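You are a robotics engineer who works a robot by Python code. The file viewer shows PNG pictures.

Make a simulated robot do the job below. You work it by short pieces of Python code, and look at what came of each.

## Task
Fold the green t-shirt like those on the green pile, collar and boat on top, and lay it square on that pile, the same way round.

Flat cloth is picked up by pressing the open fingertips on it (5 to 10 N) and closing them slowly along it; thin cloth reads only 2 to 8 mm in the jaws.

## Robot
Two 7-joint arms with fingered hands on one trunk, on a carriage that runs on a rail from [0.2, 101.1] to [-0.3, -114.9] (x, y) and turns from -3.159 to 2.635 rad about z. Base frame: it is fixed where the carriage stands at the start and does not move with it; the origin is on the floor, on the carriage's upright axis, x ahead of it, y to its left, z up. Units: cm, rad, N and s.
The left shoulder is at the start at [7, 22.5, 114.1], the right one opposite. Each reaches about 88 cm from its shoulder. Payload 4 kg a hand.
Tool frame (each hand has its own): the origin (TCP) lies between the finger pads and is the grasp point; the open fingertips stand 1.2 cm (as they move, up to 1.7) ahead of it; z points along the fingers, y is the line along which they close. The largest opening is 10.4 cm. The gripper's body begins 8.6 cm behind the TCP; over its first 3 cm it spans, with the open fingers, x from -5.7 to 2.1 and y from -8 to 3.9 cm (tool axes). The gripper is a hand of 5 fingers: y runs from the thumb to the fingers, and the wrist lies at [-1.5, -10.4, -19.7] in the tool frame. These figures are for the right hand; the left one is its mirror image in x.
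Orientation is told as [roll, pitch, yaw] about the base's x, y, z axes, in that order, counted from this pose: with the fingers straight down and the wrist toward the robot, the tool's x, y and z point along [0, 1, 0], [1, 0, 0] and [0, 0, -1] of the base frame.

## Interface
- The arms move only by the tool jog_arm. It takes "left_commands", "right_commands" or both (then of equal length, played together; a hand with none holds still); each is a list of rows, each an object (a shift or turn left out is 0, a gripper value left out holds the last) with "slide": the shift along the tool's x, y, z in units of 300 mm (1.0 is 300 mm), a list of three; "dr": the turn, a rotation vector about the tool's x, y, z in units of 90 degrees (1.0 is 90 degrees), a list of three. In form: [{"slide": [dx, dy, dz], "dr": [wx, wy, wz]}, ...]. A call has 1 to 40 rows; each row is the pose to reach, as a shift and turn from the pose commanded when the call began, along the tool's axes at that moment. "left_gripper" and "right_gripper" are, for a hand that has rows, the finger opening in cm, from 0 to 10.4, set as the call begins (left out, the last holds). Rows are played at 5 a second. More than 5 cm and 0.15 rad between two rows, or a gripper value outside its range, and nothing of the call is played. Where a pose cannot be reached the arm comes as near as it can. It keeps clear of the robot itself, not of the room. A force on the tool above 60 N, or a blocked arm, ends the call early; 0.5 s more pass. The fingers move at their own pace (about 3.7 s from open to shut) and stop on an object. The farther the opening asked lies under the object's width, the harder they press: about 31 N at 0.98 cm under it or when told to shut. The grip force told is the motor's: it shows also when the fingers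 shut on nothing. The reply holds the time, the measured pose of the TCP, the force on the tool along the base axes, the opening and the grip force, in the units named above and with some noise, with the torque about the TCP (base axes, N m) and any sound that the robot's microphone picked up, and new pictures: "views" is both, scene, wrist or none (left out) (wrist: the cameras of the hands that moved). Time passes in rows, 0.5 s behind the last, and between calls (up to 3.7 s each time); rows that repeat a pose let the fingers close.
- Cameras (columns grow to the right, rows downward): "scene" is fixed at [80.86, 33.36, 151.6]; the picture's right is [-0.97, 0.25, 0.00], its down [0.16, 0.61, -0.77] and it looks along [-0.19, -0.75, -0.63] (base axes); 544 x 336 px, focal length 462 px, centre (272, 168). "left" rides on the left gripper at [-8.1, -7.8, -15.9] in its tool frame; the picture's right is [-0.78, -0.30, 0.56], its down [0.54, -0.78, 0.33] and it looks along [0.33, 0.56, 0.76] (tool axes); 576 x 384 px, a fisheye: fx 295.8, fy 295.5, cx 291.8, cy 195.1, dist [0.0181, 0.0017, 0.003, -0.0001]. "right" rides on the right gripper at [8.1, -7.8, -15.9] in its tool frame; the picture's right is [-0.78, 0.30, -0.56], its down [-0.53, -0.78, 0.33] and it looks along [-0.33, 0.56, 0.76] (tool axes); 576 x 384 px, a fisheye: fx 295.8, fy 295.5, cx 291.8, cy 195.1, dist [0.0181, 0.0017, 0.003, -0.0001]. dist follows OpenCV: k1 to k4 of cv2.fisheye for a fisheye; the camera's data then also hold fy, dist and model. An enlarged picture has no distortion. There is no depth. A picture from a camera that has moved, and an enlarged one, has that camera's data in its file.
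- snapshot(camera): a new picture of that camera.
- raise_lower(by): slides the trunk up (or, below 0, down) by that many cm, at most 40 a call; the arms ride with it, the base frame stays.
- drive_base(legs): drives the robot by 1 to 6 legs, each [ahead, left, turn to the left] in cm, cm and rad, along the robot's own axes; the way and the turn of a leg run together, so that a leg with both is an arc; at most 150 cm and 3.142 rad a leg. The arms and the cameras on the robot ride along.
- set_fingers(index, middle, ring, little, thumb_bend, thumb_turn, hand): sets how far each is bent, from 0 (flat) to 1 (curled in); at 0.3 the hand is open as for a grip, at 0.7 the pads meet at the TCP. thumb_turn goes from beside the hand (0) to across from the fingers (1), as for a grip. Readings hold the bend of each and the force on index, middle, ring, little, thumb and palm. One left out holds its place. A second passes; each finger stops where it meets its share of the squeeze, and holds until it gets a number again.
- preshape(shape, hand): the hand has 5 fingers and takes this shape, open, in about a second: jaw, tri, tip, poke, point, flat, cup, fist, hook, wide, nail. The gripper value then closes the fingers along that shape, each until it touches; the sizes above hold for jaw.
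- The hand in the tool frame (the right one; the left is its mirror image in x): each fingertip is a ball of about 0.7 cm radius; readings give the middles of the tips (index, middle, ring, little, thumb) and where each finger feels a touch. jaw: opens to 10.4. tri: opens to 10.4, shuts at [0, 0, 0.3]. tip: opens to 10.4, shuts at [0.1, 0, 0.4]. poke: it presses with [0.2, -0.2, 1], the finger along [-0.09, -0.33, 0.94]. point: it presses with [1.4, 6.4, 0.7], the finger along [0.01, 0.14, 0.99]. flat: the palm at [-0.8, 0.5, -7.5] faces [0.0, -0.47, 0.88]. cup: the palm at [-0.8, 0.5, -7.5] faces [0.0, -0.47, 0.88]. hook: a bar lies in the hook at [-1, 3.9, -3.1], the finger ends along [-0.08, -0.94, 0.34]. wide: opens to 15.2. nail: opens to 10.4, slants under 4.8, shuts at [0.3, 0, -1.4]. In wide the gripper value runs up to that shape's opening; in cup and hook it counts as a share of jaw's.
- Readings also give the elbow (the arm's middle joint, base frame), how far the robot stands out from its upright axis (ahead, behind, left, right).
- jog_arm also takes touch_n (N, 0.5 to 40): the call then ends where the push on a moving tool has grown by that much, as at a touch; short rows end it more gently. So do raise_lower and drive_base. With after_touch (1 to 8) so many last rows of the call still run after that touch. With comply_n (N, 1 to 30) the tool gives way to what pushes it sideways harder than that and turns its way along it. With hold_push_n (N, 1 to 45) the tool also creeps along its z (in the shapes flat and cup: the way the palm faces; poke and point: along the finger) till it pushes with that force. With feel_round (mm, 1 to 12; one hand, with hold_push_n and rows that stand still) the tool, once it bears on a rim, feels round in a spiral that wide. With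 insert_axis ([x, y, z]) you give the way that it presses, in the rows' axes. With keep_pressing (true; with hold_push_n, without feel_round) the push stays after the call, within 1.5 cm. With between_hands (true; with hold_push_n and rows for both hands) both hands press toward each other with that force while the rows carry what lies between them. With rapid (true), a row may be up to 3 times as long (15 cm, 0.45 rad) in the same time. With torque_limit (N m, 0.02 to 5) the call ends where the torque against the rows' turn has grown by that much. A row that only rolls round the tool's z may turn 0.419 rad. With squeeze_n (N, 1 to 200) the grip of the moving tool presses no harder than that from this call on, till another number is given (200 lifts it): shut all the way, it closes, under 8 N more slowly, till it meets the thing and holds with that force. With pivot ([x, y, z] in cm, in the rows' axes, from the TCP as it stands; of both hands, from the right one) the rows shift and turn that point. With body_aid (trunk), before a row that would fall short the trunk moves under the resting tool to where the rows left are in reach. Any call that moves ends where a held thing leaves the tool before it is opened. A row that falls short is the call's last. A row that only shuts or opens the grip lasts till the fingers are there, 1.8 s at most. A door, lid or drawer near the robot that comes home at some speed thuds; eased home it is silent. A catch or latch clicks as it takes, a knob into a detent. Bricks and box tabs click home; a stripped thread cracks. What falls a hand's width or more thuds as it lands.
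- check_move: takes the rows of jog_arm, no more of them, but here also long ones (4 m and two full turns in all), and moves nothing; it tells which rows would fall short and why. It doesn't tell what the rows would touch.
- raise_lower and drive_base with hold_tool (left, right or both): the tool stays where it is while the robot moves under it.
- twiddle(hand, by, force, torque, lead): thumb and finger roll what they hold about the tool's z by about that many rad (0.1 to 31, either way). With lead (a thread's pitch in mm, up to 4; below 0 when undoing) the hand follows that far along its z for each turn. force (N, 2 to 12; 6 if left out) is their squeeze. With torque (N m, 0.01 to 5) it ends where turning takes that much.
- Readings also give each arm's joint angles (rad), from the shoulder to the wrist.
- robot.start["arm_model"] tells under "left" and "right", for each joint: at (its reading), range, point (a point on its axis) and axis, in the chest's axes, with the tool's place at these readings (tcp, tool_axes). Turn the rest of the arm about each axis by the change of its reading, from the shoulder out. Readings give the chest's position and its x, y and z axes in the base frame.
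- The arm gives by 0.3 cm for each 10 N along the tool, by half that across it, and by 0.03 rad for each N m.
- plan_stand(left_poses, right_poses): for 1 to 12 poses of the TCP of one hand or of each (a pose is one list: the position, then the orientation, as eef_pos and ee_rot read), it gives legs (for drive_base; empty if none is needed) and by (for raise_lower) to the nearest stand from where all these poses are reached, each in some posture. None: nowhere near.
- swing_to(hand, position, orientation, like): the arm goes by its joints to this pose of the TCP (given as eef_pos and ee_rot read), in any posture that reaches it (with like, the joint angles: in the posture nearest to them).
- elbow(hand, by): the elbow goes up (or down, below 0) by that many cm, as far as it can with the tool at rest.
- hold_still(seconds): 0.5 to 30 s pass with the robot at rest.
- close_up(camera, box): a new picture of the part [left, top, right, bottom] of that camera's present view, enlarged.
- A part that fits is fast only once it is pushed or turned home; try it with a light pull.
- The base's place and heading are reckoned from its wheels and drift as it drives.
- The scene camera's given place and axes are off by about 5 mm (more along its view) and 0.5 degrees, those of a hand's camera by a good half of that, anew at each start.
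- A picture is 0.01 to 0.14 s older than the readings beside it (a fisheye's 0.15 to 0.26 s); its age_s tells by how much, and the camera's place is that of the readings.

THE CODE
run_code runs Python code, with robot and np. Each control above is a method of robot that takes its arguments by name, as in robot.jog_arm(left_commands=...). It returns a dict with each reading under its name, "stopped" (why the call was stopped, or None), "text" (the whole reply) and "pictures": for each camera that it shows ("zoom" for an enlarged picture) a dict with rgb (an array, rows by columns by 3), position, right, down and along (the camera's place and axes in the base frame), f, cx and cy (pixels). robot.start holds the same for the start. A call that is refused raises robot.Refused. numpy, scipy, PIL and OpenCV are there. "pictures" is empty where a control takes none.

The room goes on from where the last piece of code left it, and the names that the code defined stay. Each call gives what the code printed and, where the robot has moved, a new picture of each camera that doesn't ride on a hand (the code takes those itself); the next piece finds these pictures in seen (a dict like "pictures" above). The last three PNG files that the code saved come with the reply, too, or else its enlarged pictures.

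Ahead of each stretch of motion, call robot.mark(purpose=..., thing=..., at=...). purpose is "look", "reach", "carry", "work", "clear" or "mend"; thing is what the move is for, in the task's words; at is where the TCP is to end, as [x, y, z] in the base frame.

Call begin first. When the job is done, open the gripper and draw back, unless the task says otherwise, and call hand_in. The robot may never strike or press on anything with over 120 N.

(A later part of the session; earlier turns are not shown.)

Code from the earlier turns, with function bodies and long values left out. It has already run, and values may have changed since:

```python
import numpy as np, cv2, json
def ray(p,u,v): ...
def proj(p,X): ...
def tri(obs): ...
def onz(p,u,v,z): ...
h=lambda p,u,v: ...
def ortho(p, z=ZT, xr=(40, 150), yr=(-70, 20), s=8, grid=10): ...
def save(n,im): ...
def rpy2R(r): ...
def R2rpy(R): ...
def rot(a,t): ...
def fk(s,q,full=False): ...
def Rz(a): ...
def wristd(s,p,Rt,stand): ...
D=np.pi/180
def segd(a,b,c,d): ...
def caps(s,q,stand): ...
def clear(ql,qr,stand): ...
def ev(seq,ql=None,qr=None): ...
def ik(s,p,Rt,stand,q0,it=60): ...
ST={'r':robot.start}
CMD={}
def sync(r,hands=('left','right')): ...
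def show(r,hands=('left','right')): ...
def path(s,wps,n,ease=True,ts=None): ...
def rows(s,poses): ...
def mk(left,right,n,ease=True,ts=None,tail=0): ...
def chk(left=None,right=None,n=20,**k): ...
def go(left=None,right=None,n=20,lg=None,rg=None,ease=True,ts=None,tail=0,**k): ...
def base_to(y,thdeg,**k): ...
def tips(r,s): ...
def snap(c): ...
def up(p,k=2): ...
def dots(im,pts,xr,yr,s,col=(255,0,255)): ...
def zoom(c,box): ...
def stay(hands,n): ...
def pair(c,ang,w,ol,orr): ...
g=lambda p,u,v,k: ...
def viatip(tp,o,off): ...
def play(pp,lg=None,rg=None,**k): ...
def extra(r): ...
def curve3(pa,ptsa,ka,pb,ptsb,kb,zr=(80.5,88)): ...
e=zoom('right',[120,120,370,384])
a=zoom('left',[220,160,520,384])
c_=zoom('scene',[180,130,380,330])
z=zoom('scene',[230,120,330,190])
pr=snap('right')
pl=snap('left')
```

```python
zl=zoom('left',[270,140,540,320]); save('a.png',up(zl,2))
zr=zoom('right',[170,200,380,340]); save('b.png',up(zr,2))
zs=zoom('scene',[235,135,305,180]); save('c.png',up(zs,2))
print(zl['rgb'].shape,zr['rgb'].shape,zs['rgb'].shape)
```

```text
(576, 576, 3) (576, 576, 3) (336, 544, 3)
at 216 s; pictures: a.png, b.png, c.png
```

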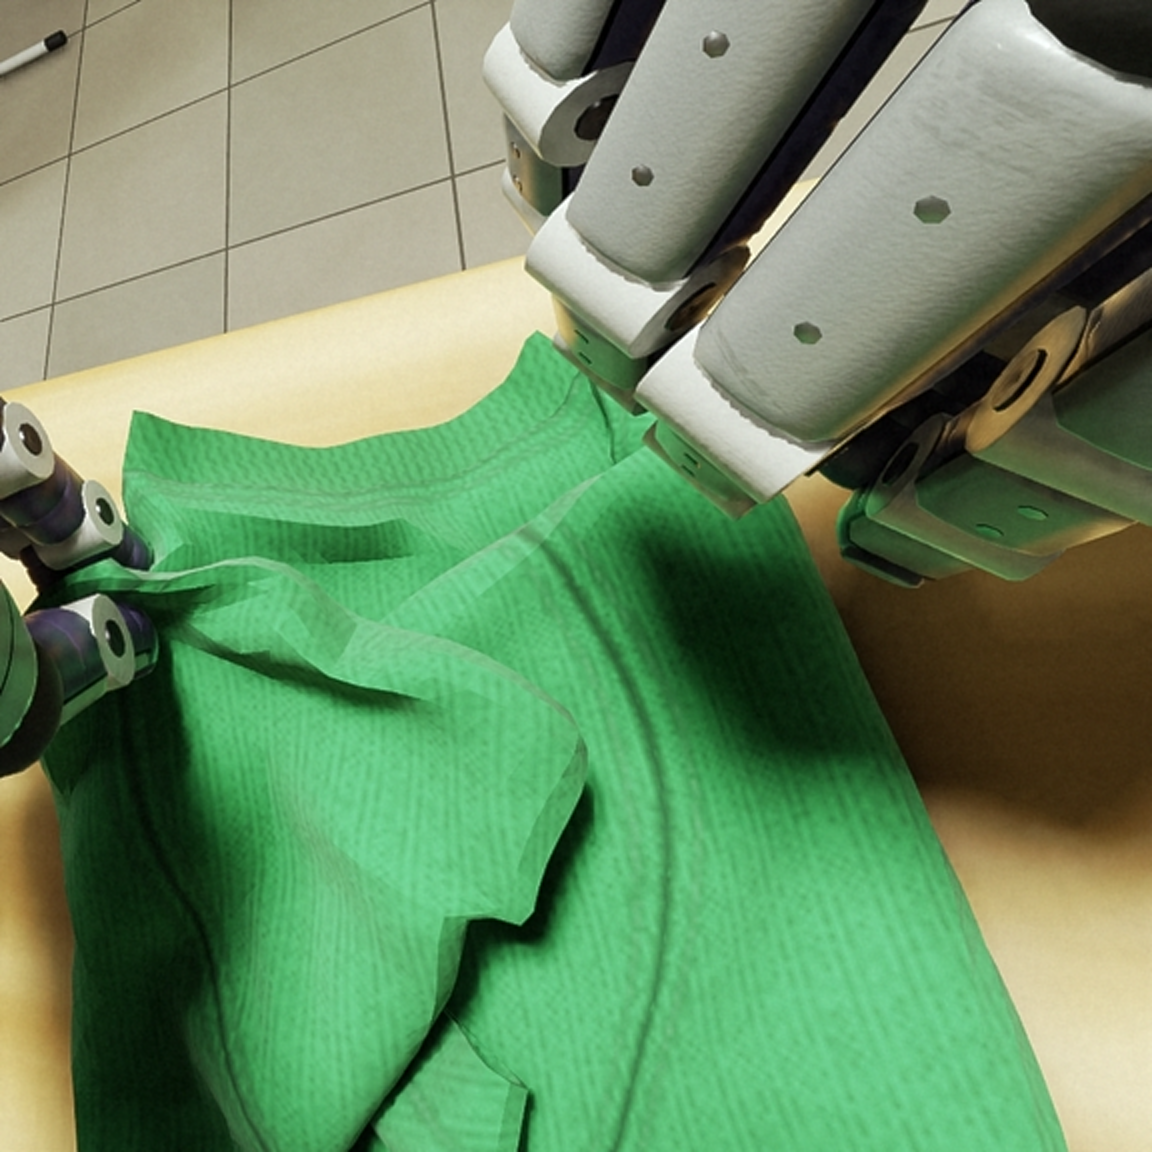

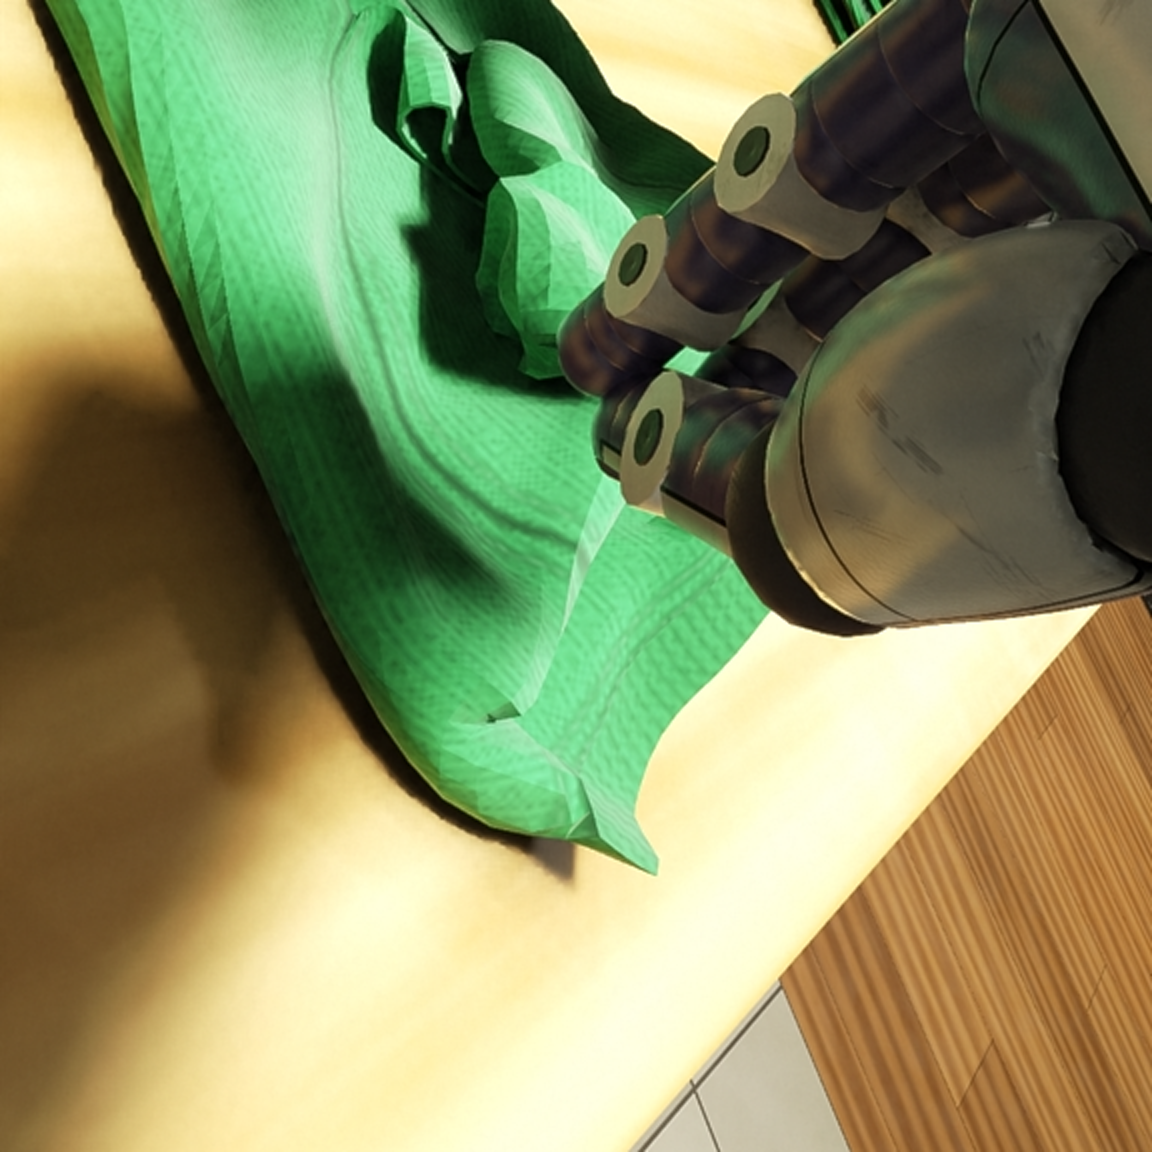

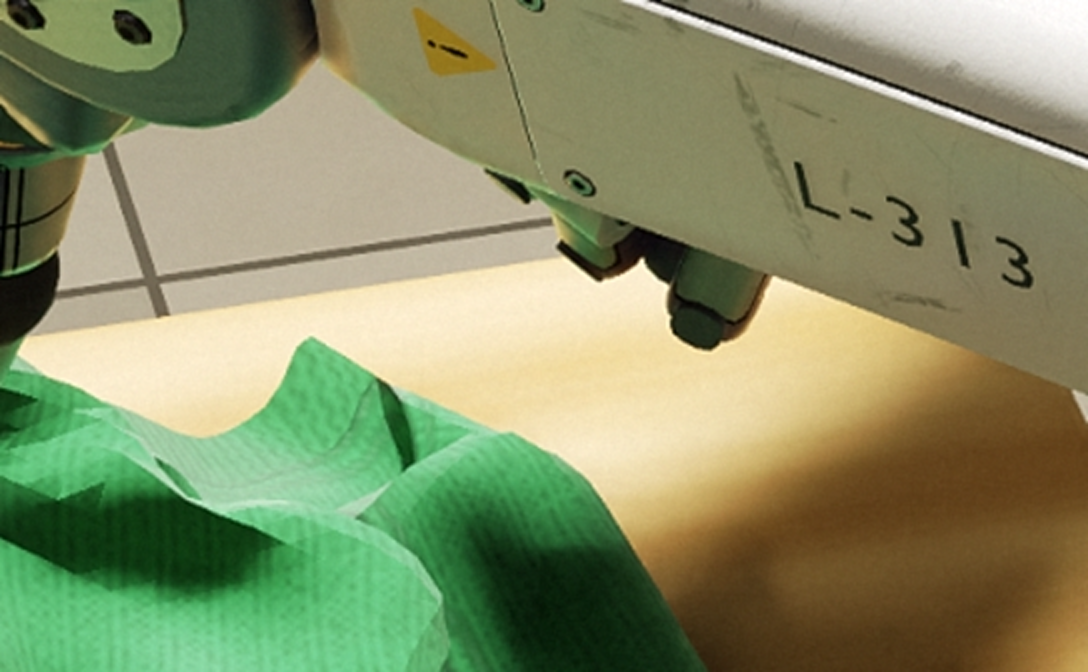

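```python
print('near collar tip',tri([g(zl,537,331,2),g(zr,657,874,2),g(zs,310,338,2)]))
print('collar base',tri([g(zl,585,372,2),g(zr,583,780,2),g(zs,378,378,2)]))
print('notch',tri([g(zr,500,716,2),g(zs,500,432,2)]))
print('seam/shoulder',tri([g(zl,527,535,2),g(zr,585,555,2)]))
print('far collar tip', onz(*g(zl,135,411,2),82),onz(*g(zl,135,411,2),84))
for uv in [(440,795),(380,715),(300,560),(250,450),(180,290),(120,170),(50,20)]:
    print(uv,onz(*g(zr,*uv,2),81.0),onz(*g(zr,*uv,2),82.0))
for uv in [(580,475),(640,560),(700,665)]:
    print('s',uv,onz(*g(zs,*uv,2),81.0),onz(*g(zs,*uv,2),82.0))
ps=snap('scene');zz=zoom('scene',[180,130,380,330])
save('a.png',ortho(zz,81.3,(48,82),(-58,-4),16,5))
```

```text
near collar tip (array([ 63.29, -53.1 ,  82.26]), [0.16, 0.38, 0.23])
collar base (array([ 62.42, -51.48,  82.42]), [0.39, 0.71, 0.33])
notch (array([ 60.8 , -49.7 ,  82.34]), [0.37, 0.37])
seam/shoulder (array([ 63.94, -47.91,  82.79]), [0.32, 0.32])
far collar tip [ 74.54 -53.7   82.  ] [ 73.2  -52.52  84.  ]
(440, 795) [ 60.01 -50.14  81.  ] [ 58.8  -50.08  82.  ]
(380, 715) [ 59.36 -48.69  81.  ] [ 58.19 -48.73  82.  ]
(300, 560) [ 58.86 -46.1   81.  ] [ 57.73 -46.3   82.  ]
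(250, 450) [ 58.64 -44.23  81.  ] [ 57.52 -44.55  82.  ]
(180, 290) [ 58.36 -41.42  81.  ] [ 57.26 -41.92  82.  ]
(120, 170) [ 57.99 -39.24  81.  ] [ 56.91 -39.88  82.  ]
(50, 20) [ 57.61 -36.41  81.  ] [ 56.56 -37.24  82.  ]
s (580, 475) [ 59.53 -50.44  81.  ] [ 59.83 -49.26  82.  ]
s (640, 560) [ 59.13 -48.13  81.  ] [ 59.43 -46.98  82.  ]
s (700, 665) [ 58.86 -45.42  81.  ] [ 59.17 -44.3   82.  ]
at 216 s; pictures: a.png
```

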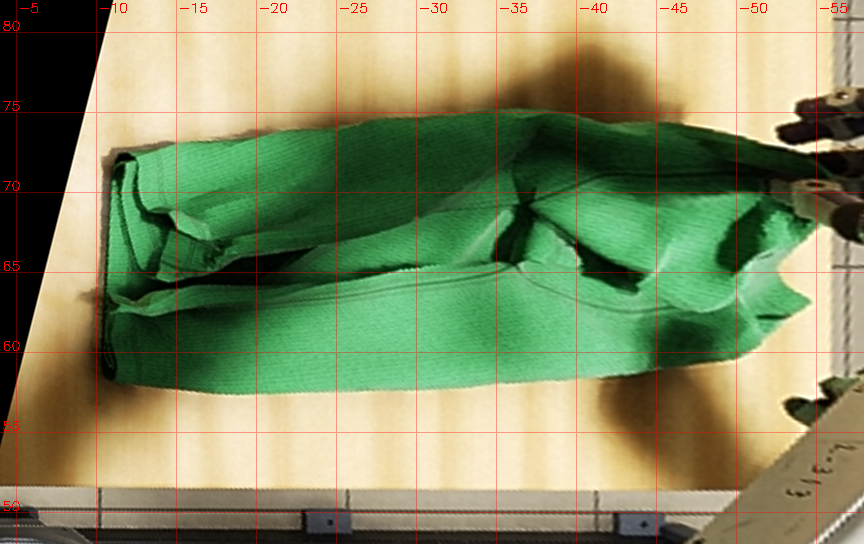

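```python
for o in ([-8,0,65],[-12,0,65],[-8,0,55]):
    print(o)
    r=chk(right=[[61.8,-50.0,86]+o,[62.2,-50.3,81.3]+o],n=10)
```

```text
[-8, 0, 65]
right max step 2.05 cm 0.088 rad
every row is in reach
right fingertips at the last pose, as now bent (base frame): [[61.7, -49.6, 80.6], [63.4, -50.5, 81.0], [64.8, -51.2, 81.6], [66.0, -51.4, 83.0], [62.1, -50.6, 81.2]]
[-12, 0, 65]
right max step 2.00 cm 0.085 rad
every row is in reach
right fingertips at the last pose, as now bent (base frame): [[61.7, -49.6, 80.6], [63.4, -50.5, 81.1], [64.8, -51.2, 81.8], [65.9, -51.4, 83.3], [62.2, -50.6, 81.2]]
[-8, 0, 55]
right max step 2.02 cm 0.080 rad
every row is in reach
right fingertips at the last pose, as now bent (base frame): [[61.8, -49.6, 80.6], [63.4, -50.8, 81.0], [64.6, -51.6, 81.6], [65.8, -52.1, 83.0], [62.1, -50.6, 81.2]]
at 216 s; pictures: scene
```

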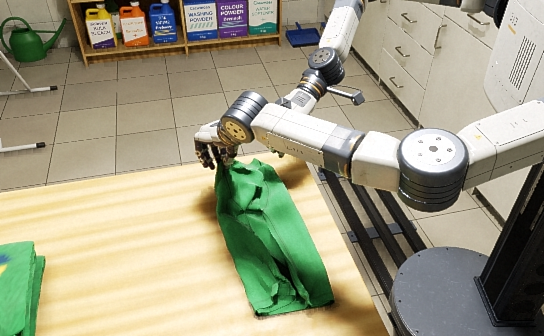

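```python
robot.mark(purpose='mend',thing='green t-shirt, near shoulder corner (missed pinch)',at=[62.2,-50.2,81.4])
r=go(right=[[62.0,-50.1,85.2,-5,0,65]],n=9,rg=4.8,tail=2)
print(tips(r,'right').round(1))
zr=zoom('right',[170,170,380,340]); 
zs=zoom('scene',[235,135,305,180]); zl=zoom('left',[270,140,540,320])
T=tips(r,'right'); 
def mark_pts(p,pts,k=2,col=(255,0,0)):
    im=up(p,k)
    for X in pts:
        u,v=proj(p,np.array(X,float)); cv2.circle(im,(int((u+.5)*k),int((v+.5)*k)),6,col,2)
    return im
pts=[[t[0],t[1],82.0] for t in T[[0,1,2,4]]]
save('a.png',mark_pts(zr,pts)); save('b.png',mark_pts(zs,pts)); save('c.png',mark_pts(zl,pts))
```

```text
t 218.1 stopped None base [-0.15, -35.29, -0.238] chest [-0.08, -35.09, 113.95]
  right [61.99, -50.1, 85.2] [-5.2  0.2 65.1] F [0.1, 0.6, -0.2] w 4.72 g 0.0 ff [0.1, 0.1, 0.0, 0.1, 0.0, 0.0] el [32.6, -68.4, 123.2]
  >> left_mean force: [-1.03, 0.03, 0.34]
  >> right_mean force: [0.07, 0.42, -0.42]
  >> right joints allow a turn about the tool's z of: [0.175, -0.873]
[[ 62.8 -47.1  84.8]
 [ 64.3 -47.7  84.8]
 [ 65.8 -48.5  85.5]
 [ 67.2 -48.8  86.8]
 [ 60.7 -53.   84.9]]
at 218 s; pictures: scene, a.png, b.png, c.png
```

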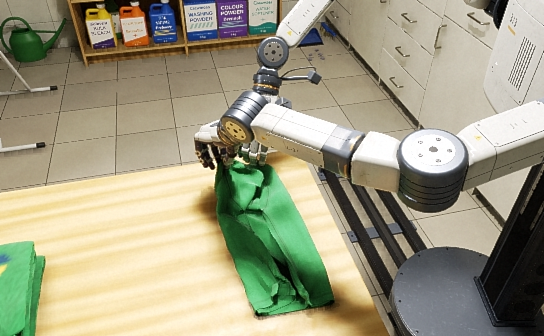

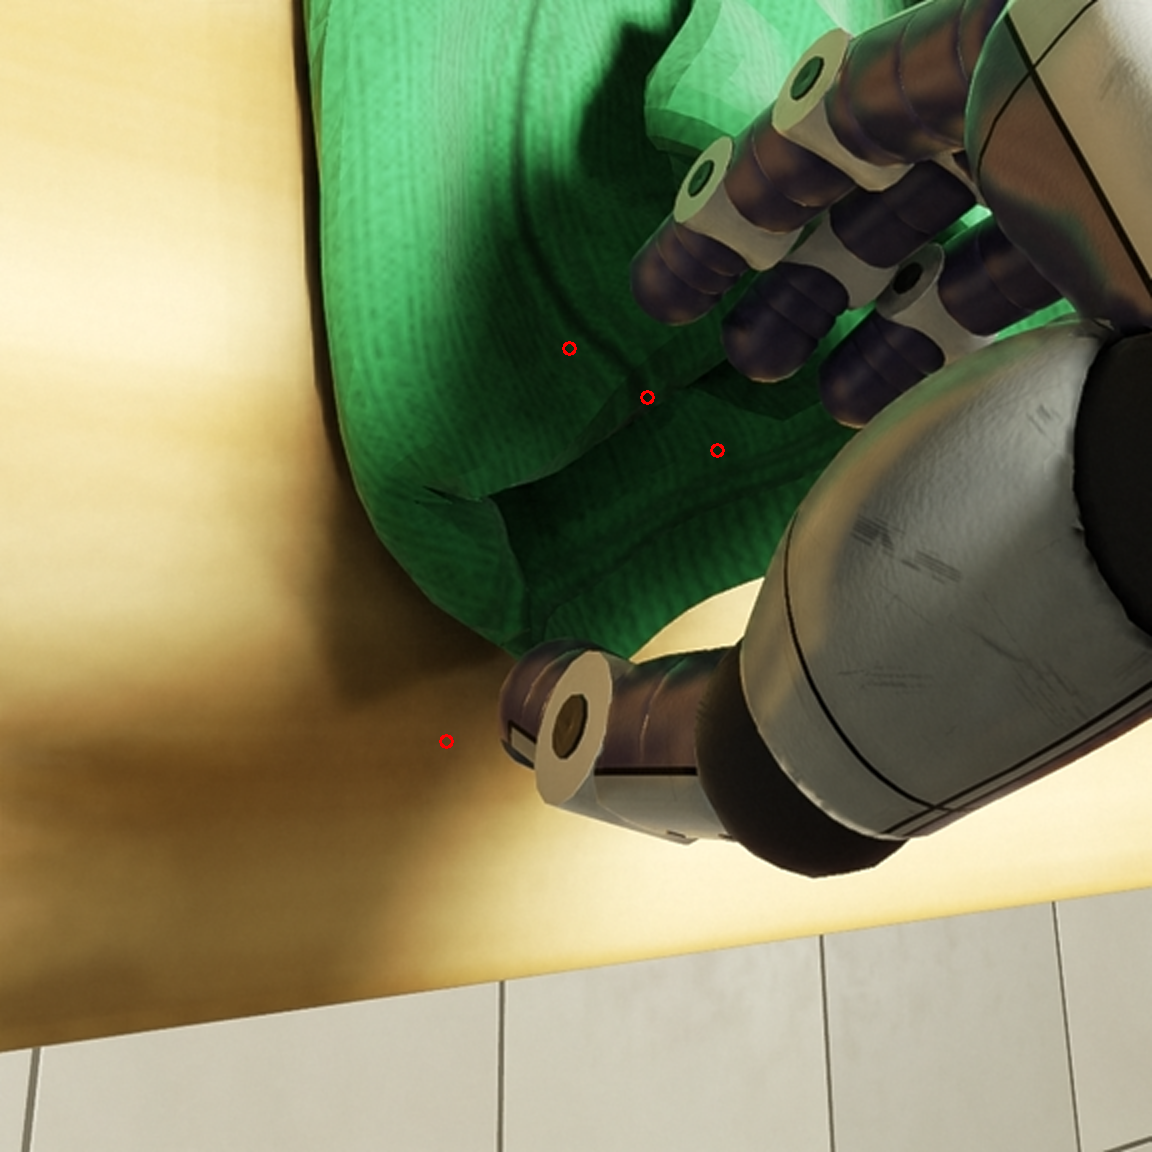

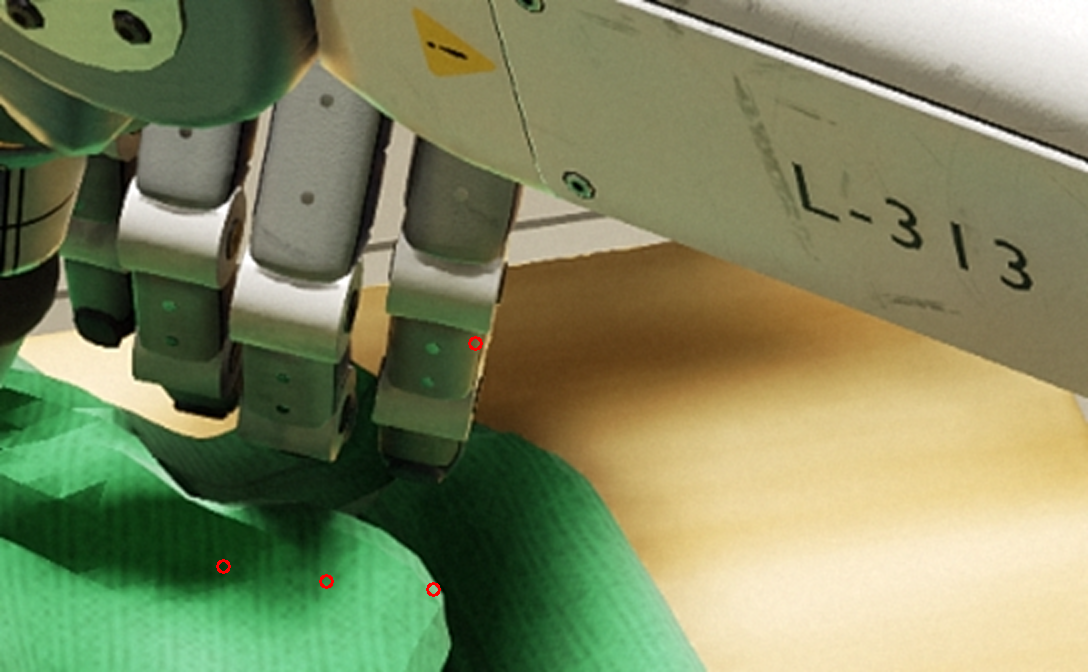

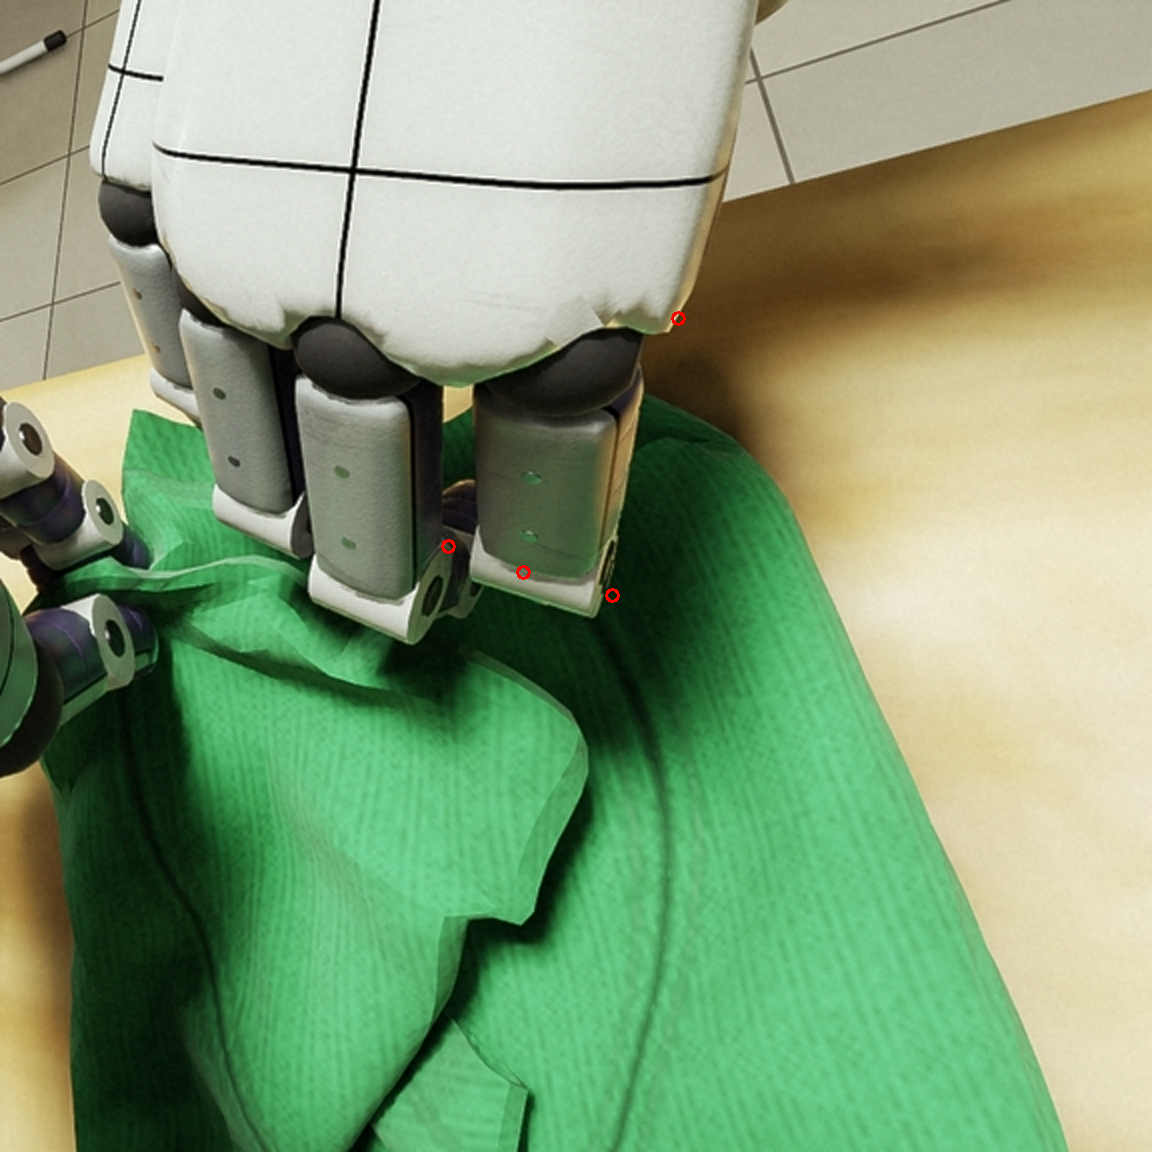

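```python
r=go(right=[[62.0,-49.6,81.75,-5,0,65]],n=6)
r=play(stay(['right'],4),hold_push_n=6)
r=play(stay(['right'],11),rg=0,hold_push_n=6)
zr=zoom('right',[170,170,380,340]); save('a.png',up(zr,2))
```

```text
t 219.8 stopped None base [-0.15, -35.29, -0.238] chest [-0.07, -35.1, 113.87]
  right [61.95, -49.58, 81.72] [-5.2  0.1 65.1] F [0.5, 0.2, 0.0] w 4.72 g 0.1 ff [0.0, 0.1, 0.0, 0.0, 0.0, 0.0] el [33.0, -69.8, 119.4]
  >> right joints allow a turn about the tool's z of: [0.349, -0.873]
t 221.1 stopped None base [-0.15, -35.29, -0.238] chest [-0.15, -35.08, 113.88]
  right [62.02, -49.56, 81.47] [-5.3 -0.4 65.1] F [-0.4, 0.5, 4.8] w 4.69 g 0.1 ff [0.1, 0.0, 0.0, 0.0, 0.1, 0.1] el [33.0, -69.9, 118.9]
  >> left_mean force: [-0.77, 0.12, 0.17]
  >> right_mean force: [-0.18, 0.3, 3.51]
  >> right joints allow a turn about the tool's z of: [0.349, -0.873]
t 225.7 stopped None base [-0.15, -35.29, -0.238] chest [-0.13, -35.07, 113.88]
  right [62.16, -49.62, 81.47] [-5.5 -0.2 65. ] F [1.3, 0.5, 6.0] w 0.0 g 31.2 ff [0.0, 0.0, 0.1, 0.0, 0.0, 0.0] el [33.0, -69.8, 119.0]
  >> left_mean force: [-1.3, -0.31, -0.17]
  >> right_mean force: [1.25, 0.42, 5.83]
  >> right joints allow a turn about the tool's z of: [0.349, -0.873]
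at 226 s; pictures: scene, a.png
```

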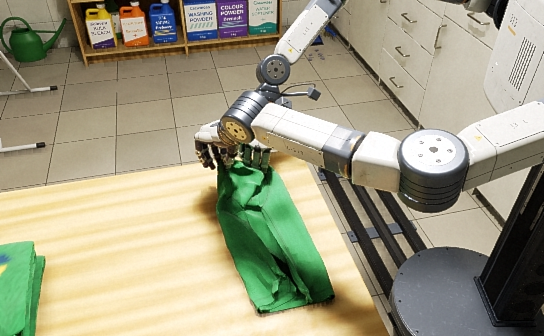

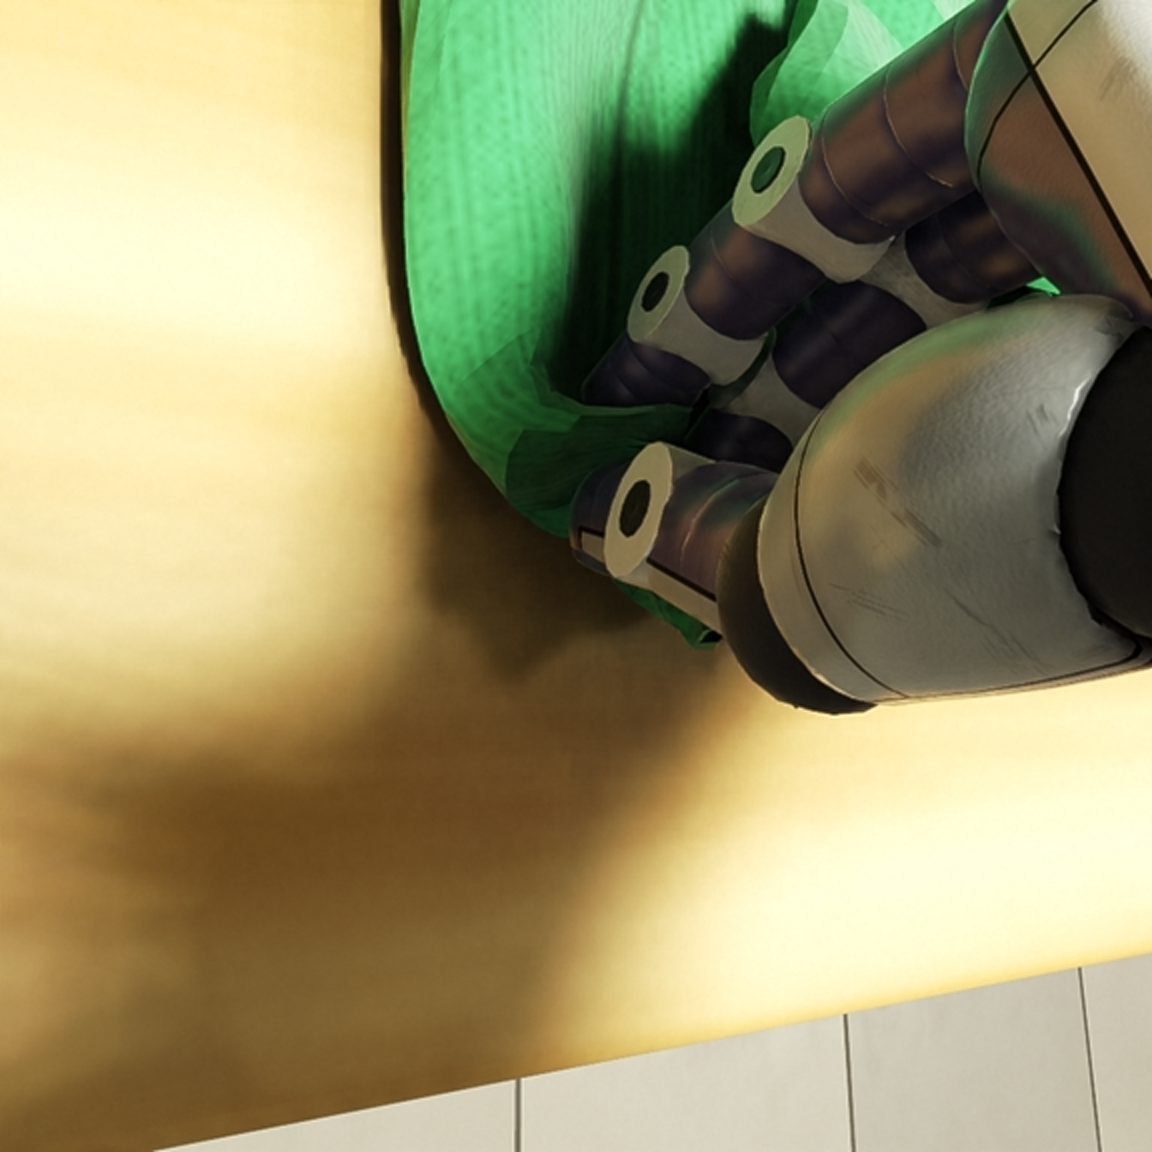

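```python
print(CMD['left'][0],CMD['right'][0], robot.hold_still if False else '')
Larc=[[71.8,-46.3,88,0,-6,-66],[71.8,-41,95,0,-14,-68],[71.8,-31,98,0,-25,-70],[71.8,-20,95,0,-36,-73],[71.8,-12.7,87,0,-45,-76]]
for e in ([-15,-25,60],[-30,-20,55],[-40,-20,50]):
    e=np.array(e,float); s=np.array([-8,-3,64.])
    P=[[61.5,-48.3,87.5],[61,-42.3,96],[60.8,-31,99.5],[60.8,-18.7,96],[60.8,-10.7,87]]
    Rarc=[p+list(s+(e-s)*f) for p,f in zip(P,[0,.25,.5,.75,1])]
    print(e, rpy2R(e*D)[:,2].round(2))
    r=chk(left=Larc,right=Rarc,n=32)
```

```text
[ 71.8 -46.5  87.5] [ 62.16 -49.62  81.47] 
[-15. -25.  60.] [ 0.43  0.22 -0.88]
left max step 1.54 cm 0.026 rad
right max step 1.94 cm 0.020 rad
right hand would fall short: row 26, 27, 28, 29, 30, 31, 32 (row 26: the arm would meet the robot's body; short by 0.5 cm and 0.0 rad; the last pose is in reach with the trunk moved by -20.0 cm; with body_aid the robot looks for a place from which the rows are in reach)
left fingertips at the last pose, as now bent (base frame): [[71.3, -13.3, 86.9], [72.5, -13.1, 87.0], [74.4, -12.0, 87.0], [75.8, -11.0, 88.0], [71.6, -12.1, 86.0]]
right fingertips at the last pose, as now bent (base frame): [[60.8, -9.5, 86.4], [61.9, -10.9, 86.5], [62.9, -12.3, 87.1], [63.6, -13.3, 88.6], [60.4, -11.0, 86.0]]
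[-30. -20.  55.] [ 0.58 -0.04 -0.81]
left max step 1.54 cm 0.026 rad
right max step 1.94 cm 0.022 rad
right hand would fall short: row 23, 24, 25, 26, 27, 28, 29, 30, 31, 32 (row 23: the arm would meet the robot's body; short by 1.1 cm and 0.017 rad; no clear posture reaches the last pose from here; it does with the tool turned by [0.436, 0.052, 0.297] rad about the base axes; with body_aid the robot looks for a place from which the rows are in reach)
left fingertips at the last pose, as now bent (base frame): [[71.3, -13.3, 86.9], [72.5, -13.1, 87.0], [74.4, -12.0, 87.0], [75.8, -11.0, 88.0], [71.6, -12.1, 86.0]]
right fingertips at the last pose, as now bent (base frame): [[61.0, -9.6, 86.2], [61.8, -11.1, 86.7], [62.4, -12.5, 87.7], [62.7, -13.2, 89.6], [60.4, -11.1, 86.0]]
[-40. -20.  50.] [ 0.66 -0.21 -0.72]
left max step 1.54 cm 0.026 rad
right max step 1.94 cm 0.030 rad
right hand would fall short: row 22, 23, 24, 25, 26, 27, 28, 29, 30, 31, 32 (row 22: joint 5, 7 at its end (1 is at the shoulder); short by 1.8 cm and 0.035 rad; no clear posture reaches the last pose from here; it does with the tool turned by [0.384, 0.017, 0.349] rad about the base axes; with body_aid the robot looks for a place from which the rows are in reach)
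left fingertips at the last pose, as now bent (base frame): [[71.3, -13.3, 86.9], [72.5, -13.1, 87.0], [74.4, -12.0, 87.0], [75.8, -11.0, 88.0], [71.6, -12.1, 86.0]]
right fingertips at the last pose, as now bent (base frame): [[61.2, -9.7, 86.2], [61.7, -11.2, 86.9], [62.0, -12.6, 88.1], [61.9, -13.1, 90.0], [60.4, -11.1, 86.0]]
at 226 s; pictures: scene
```

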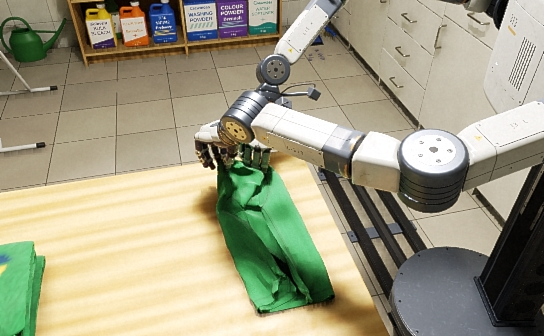

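```python
L1=[[71.8,-46.0,88.5,0,-6,-66],[71.8,-41,95,0,-14,-68],[71.8,-32,98,0,-24,-70],[71.8,-25,97.3,0,-31,-71]]
R1=[[61.5,-48.0,88,-8,-5,64],[61,-42.3,96,-10,-10,62],[60.8,-32,99.3,-13,-16,60],[60.8,-24.5,98.6,-15,-20,58]]
r=chk(left=L1,right=R1,n=24)
if 'every row is in reach' in r['text']:
    robot.mark(purpose='work',thing='green t-shirt, fold the collar end over',at=[71.8,-25,97.3])
    r=go(left=L1,right=R1,n=24)
    pl=snap('left');pr=snap('right');zs=zoom('scene',[190,110,370,330])
    save('a.png',up(pl,2));save('b.png',up(pr,2));save('c.png',up(zs,2))
```

```text
left max step 1.27 cm 0.022 rad
right max step 1.73 cm 0.023 rad
every row is in reach
left fingertips at the last pose, as now bent (base frame): [[71.3, -25.7, 97.1], [72.5, -25.3, 97.2], [74.3, -24.1, 97.3], [75.7, -23.2, 98.4], [71.5, -24.2, 96.4]]
right fingertips at the last pose, as now bent (base frame): [[60.9, -23.3, 97.9], [62.0, -24.7, 98.1], [63.0, -26.1, 98.7], [63.7, -27.0, 100.3], [60.5, -24.8, 97.6]]
t 230.9 stopped None base [-0.15, -35.29, -0.238] chest [-0.07, -35.09, 114.03]
  left [71.81, -25.03, 97.3] [ -0.1 -30.7 -71. ] F [-1.5, 0.6, 0.6] w 0.0 g 30.3 ff [0.0, 0.0, 0.0, 0.0, 0.0, 0.1] el [37.7, 5.8, 105.3]
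  right [60.78, -24.48, 98.11] [-14.5 -19.5  58. ] F [-0.1, 0.2, -1.0] w 0.0 g 30.6 ff [0.0, 0.0, 0.0, 0.0, 0.0, 0.0] el [30.8, -55.9, 130.8]
  >> left joints allow a turn about the tool's z of: [1.222, -0.524]
  >> right joints allow a turn about the tool's z of: [0.175, -1.222]
at 232 s; pictures: scene, a.png, b.png, c.png
```

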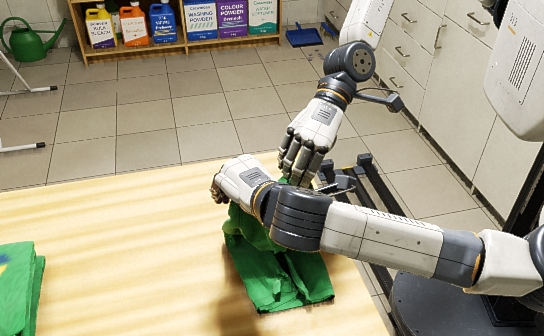

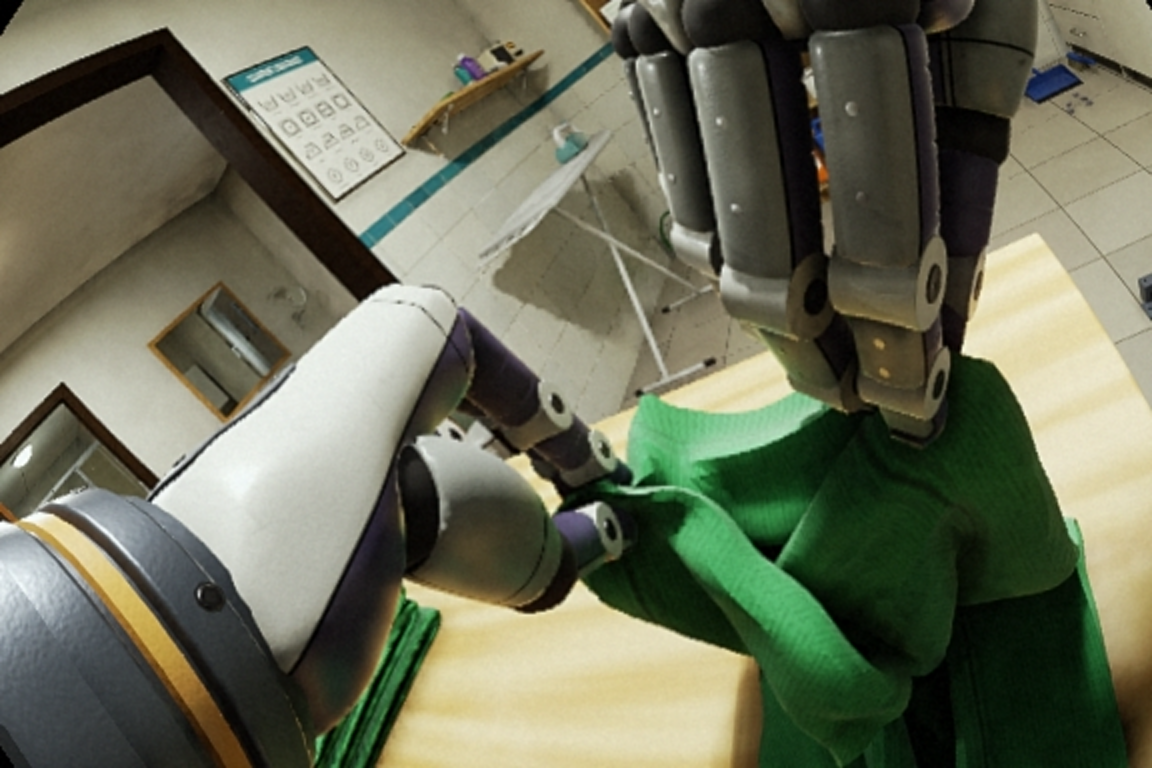

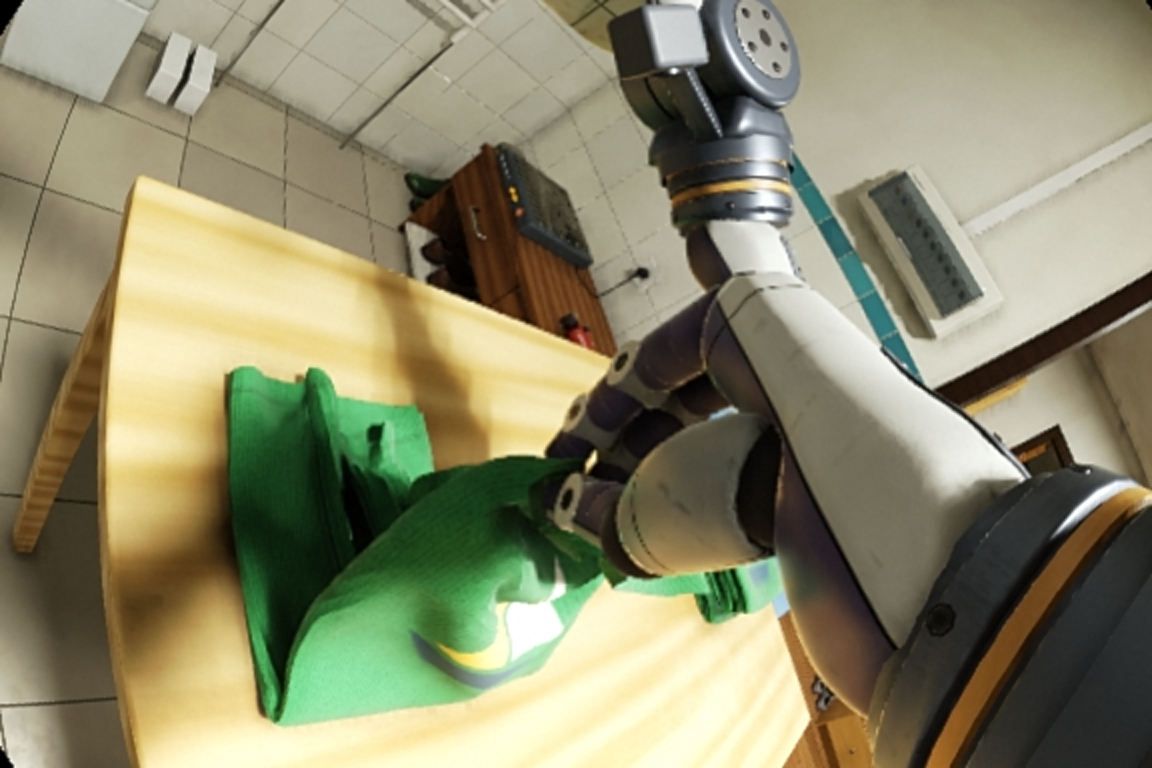

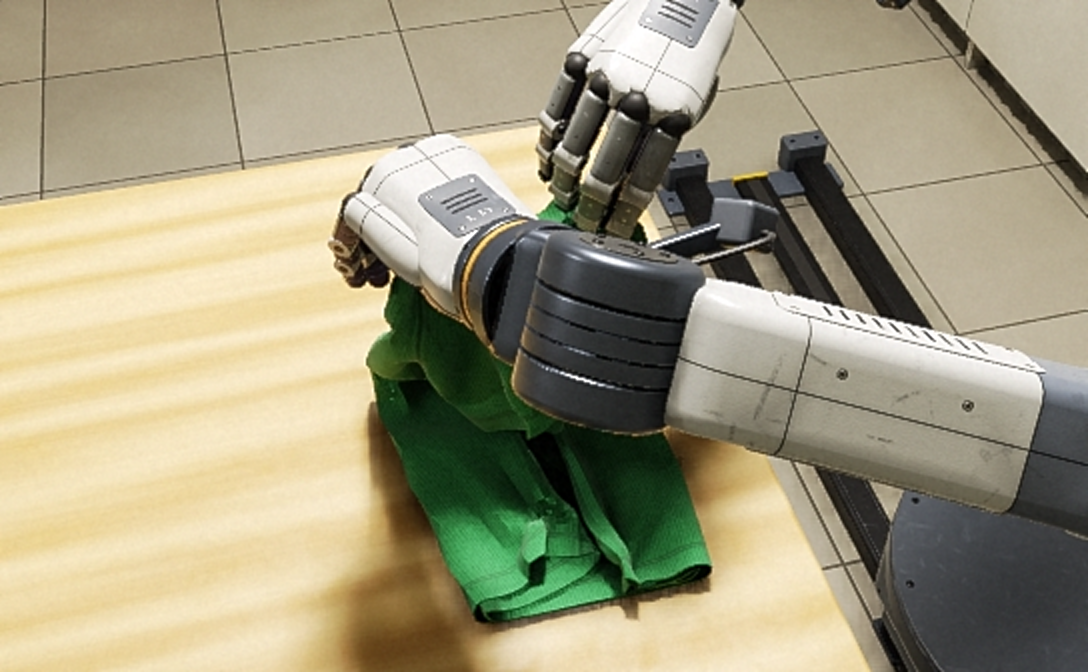

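```python
print('fold near corner',onz(*g(pr,275,718,2),81.0),' hem near',onz(*g(pr,232,372,2),81.0),onz(*g(zs,708,572,2),81.0),' hem far',onz(*g(zs,480,615,2),81.0),onz(*g(pr,418,408,2),81.0))
print('far collar tip',tri([g(pl,645,395,2),g(pr,704,597,2)]))
for le in ([0,-45,-76],[0,-55,-80]):
  for e in ([-15,-25,45],[-22,-25,45],[-15,-30,35]):
    L2=[[71.8,-18.5,94]+list((np.array([0,-31,-71])+le)/2),[71.8,-13,87.5]+le]
    R2=[[60.8,-17,95]+list((np.array([-15,-20,58])+e)/2),[60.8,-11,87.5]+e]
    print(le,e)
    pp=mk(L2,R2,14); r=robot.check_move(**{s+'_commands':rows(s,pp[s]) for s in pp}); print('   ',[l for l in r['text'].splitlines() if 'fingertips' not in l])
```

```text
fold near corner [ 57.41 -29.51  81.  ]  hem near [ 57.7  -11.43  81.  ] [ 58.   -11.84  81.  ]  hem far [ 71.66 -12.31  81.  ] [ 71.86 -11.44  81.  ]
far collar tip (array([ 70.35, -29.1 ,  97.52]), [0.29, 0.29])
[0, -45, -76] [-15, -25, 45]
    ["right hand would fall short: row 12, 13, 14 (row 12: the arm would meet the robot's body; short by 1.6 cm and 0.017 rad; no clear posture reaches the last pose from here; it does with the tool turned by [0.227, -0.017, 0.122] rad about the base axes; with body_aid the robot looks for a place from which the rows are in reach)"]
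[0, -45, -76] [-22, -25, 45]
    ["right hand would fall short: row 11, 12, 13, 14 (row 11: the arm would meet the robot's body; short by 1.4 cm and 0.017 rad; no clear posture reaches the last pose from here; it does with the tool turned by [0.227, -0.017, 0.14] rad about the base axes; with body_aid the robot looks for a place from which the rows are in reach)"]
[0, -45, -76] [-15, -30, 35]
    ["right hand would fall short: row 11, 12, 13, 14 (row 11: the arm would meet the robot's body; short by 1.6 cm and 0.035 rad; no clear posture reaches the last pose from here; it does with the tool turned by [0.367, 0.262, 0.262] rad about the base axes; with body_aid the robot looks for a place from which the rows are in reach)"]
[0, -55, -80] [-15, -25, 45]
    ['left hand would fall short: row 14 (row 14: the arm is stretched; short by 0.3 cm and 0.0 rad; the last pose is in reach with the trunk moved by -5.0 cm; with body_aid the robot looks for a place from which the rows are in reach)', "right hand would fall short: row 12, 13, 14 (row 12: the arm would meet the robot's body; short by 1.6 cm and 0.017 rad; no clear posture reaches the last pose from here; it does with the tool turned by [0.227, -0.017, 0.122] rad about the base axes; with body_aid the robot looks for a place from which the rows are in reach)"]
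[0, -55, -80] [-22, -25, 45]
    ['left hand would fall short: row 14 (row 14: the arm is stretched; short by 0.3 cm and 0.0 rad; the last pose is in reach with the trunk moved by -5.0 cm; with body_aid the robot looks for a place from which the rows are in reach)', "right hand would fall short: row 11, 12, 13, 14 (row 11: the arm would meet the robot's body; short by 1.4 cm and 0.017 rad; no clear posture reaches the last pose from here; it does with the tool turned by [0.227, -0.017, 0.14] rad about the base axes; with body_aid the robot looks for a place from which the rows are in reach)"]
[0, -55, -80] [-15, -30, 35]
    ['left hand would fall short: row 14 (row 14: the arm is stretched; short by 0.3 cm and 0.0 rad; the last pose is in reach with the trunk moved by -5.0 cm; with body_aid the robot looks for a place from which the rows are in reach)', "right hand would fall short: row 11, 12, 13, 14 (row 11: the arm would meet the robot's body; short by 1.6 cm and 0.035 rad; no clear posture reaches the last pose from here; it does with the tool turned by [0.367, 0.262, 0.262] rad about the base axes; with body_aid the robot looks for a place from which the rows are in reach)"]
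at 232 s; pictures: scene
```

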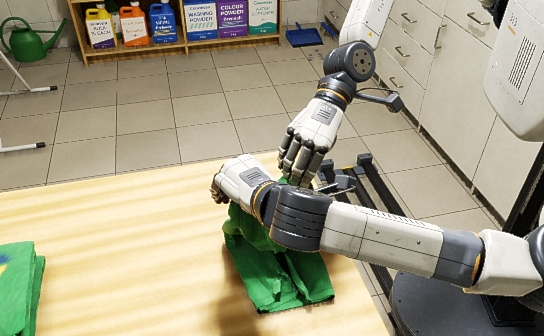

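```python
def q(left=None,right=None,n=14,**k):
    pp=mk(left,right,n,**k); r=robot.check_move(**{s+'_commands':rows(s,pp[s]) for s in pp}); t=[l for l in r['text'].splitlines() if 'fingertips' not in l]; print('   ',t); return 'every row is in reach' in r['text']
le=[0,-48,-77]
for e in ([-15,-25,60],[-15,-25,70],[-25,-25,70],[-10,-15,60],[-15,-35,60]):
    L2=[[71.8,-18.5,94]+list((np.array([0,-31,-71])+le)/2),[71.8,-13.2,87.5]+le]
    R2=[[60.6,-17.5,95]+list((np.array([-15,-20,58])+e)/2),[60.4,-11.8,87.5]+e]
    print(le,e); q(L2,R2)
print(ST['r']['right_joint_angles'] if 'right_joint_angles' in ST['r'] else [k for k in ST['r']])
```

```text
[0, -48, -77] [-15, -25, 60]
    ['every row is in reach']
[0, -48, -77] [-15, -25, 70]
    ['every row is in reach']
[0, -48, -77] [-25, -25, 70]
    ['every row is in reach']
[0, -48, -77] [-10, -15, 60]
    ["right hand would fall short: row 12, 13, 14 (row 12: the arm would meet the robot's body; short by 0.7 cm and 0.0 rad; no clear posture reaches the last pose from here; it does with the tool turned by [0.209, -0.14, 0.052] rad about the base axes; with body_aid the robot looks for a place from which the rows are in reach)"]
[0, -48, -77] [-15, -35, 60]
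    ['every row is in reach']
['stopped', 'text', 'clock', 'left_eef_pos', 'left_ee_rot', 'left_contact_force', 'left_wrist_torque', 'left_grip_width', 'left_grasp_force', 'left_shape', 'left_bend', 'left_finger forces', 'left_fingertips', 'left_joint angles', 'left_elbow', 'right_eef_pos', 'right_ee_rot', 'right_contact_force', 'right_wrist_torque', 'right_grip_width', 'right_grasp_force', 'right_shape', 'right_bend', 'right_finger forces', 'right_fingertips', 'right_joint angles', 'right_elbow', "left joints allow a turn about the tool's z of", "right joints allow a turn about the tool's z of", 'trunk travel left (down, up)', 'robot x, y, heading', 'stands out', 'chest position', 'chest axes', 'pictures']
at 232 s; pictures: scene
```

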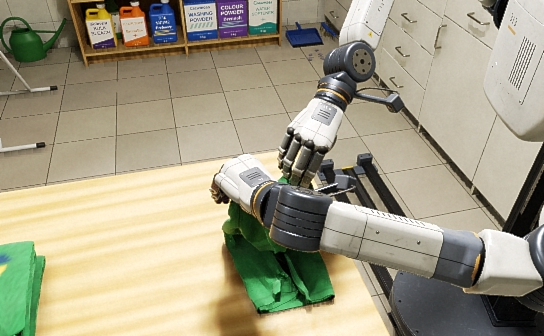

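```python
e=[-20,-25,65]
L2=[[71.8,-18.5,94]+list((np.array([0,-31,-71])+le)/2),[71.8,-13.2,87.5]+le]
R2=[[60.6,-17.5,95]+list((np.array([-15,-20,58])+e)/2),[60.4,-11.8,87.5]+e]
if q(L2,R2):
    robot.mark(purpose='work',thing='green t-shirt, lay the collar end on the hem',at=[71.8,-13.2,87.5])
    r=go(left=L2,right=R2,n=14)
    pl=snap('left');pr=snap('right');zs=zoom('scene',[190,160,370,336])
    save('a.png',up(pl,2));save('b.png',up(pr,2));save('c.png',up(zs,2))
```

```text
['every row is in reach']
t 237.0 stopped None base [-0.15, -35.29, -0.238] chest [-0.09, -35.08, 113.93]
  left [71.72, -13.25, 87.49] [ -0.1 -47.7 -76.8] F [-1.4, 1.2, 1.0] w 0.0 g 31.1 ff [0.0, 0.0, 0.0, 0.1, 0.1, 0.0] el [37.3, 2.6, 99.2]
  right [60.46, -11.84, 87.5] [-20.2 -25.   64.8] F [-0.2, 0.5, -0.8] w 0.0 g 31.0 ff [0.1, 0.0, 0.0, 0.0, 0.1, 0.0] el [33.4, -53.7, 103.7]
  >> left joints allow a turn about the tool's z of: [0.175, -1.222]
  >> right joints allow a turn about the tool's z of: [0.175, -0.175]
at 238 s; pictures: scene, a.png, b.png, c.png
```

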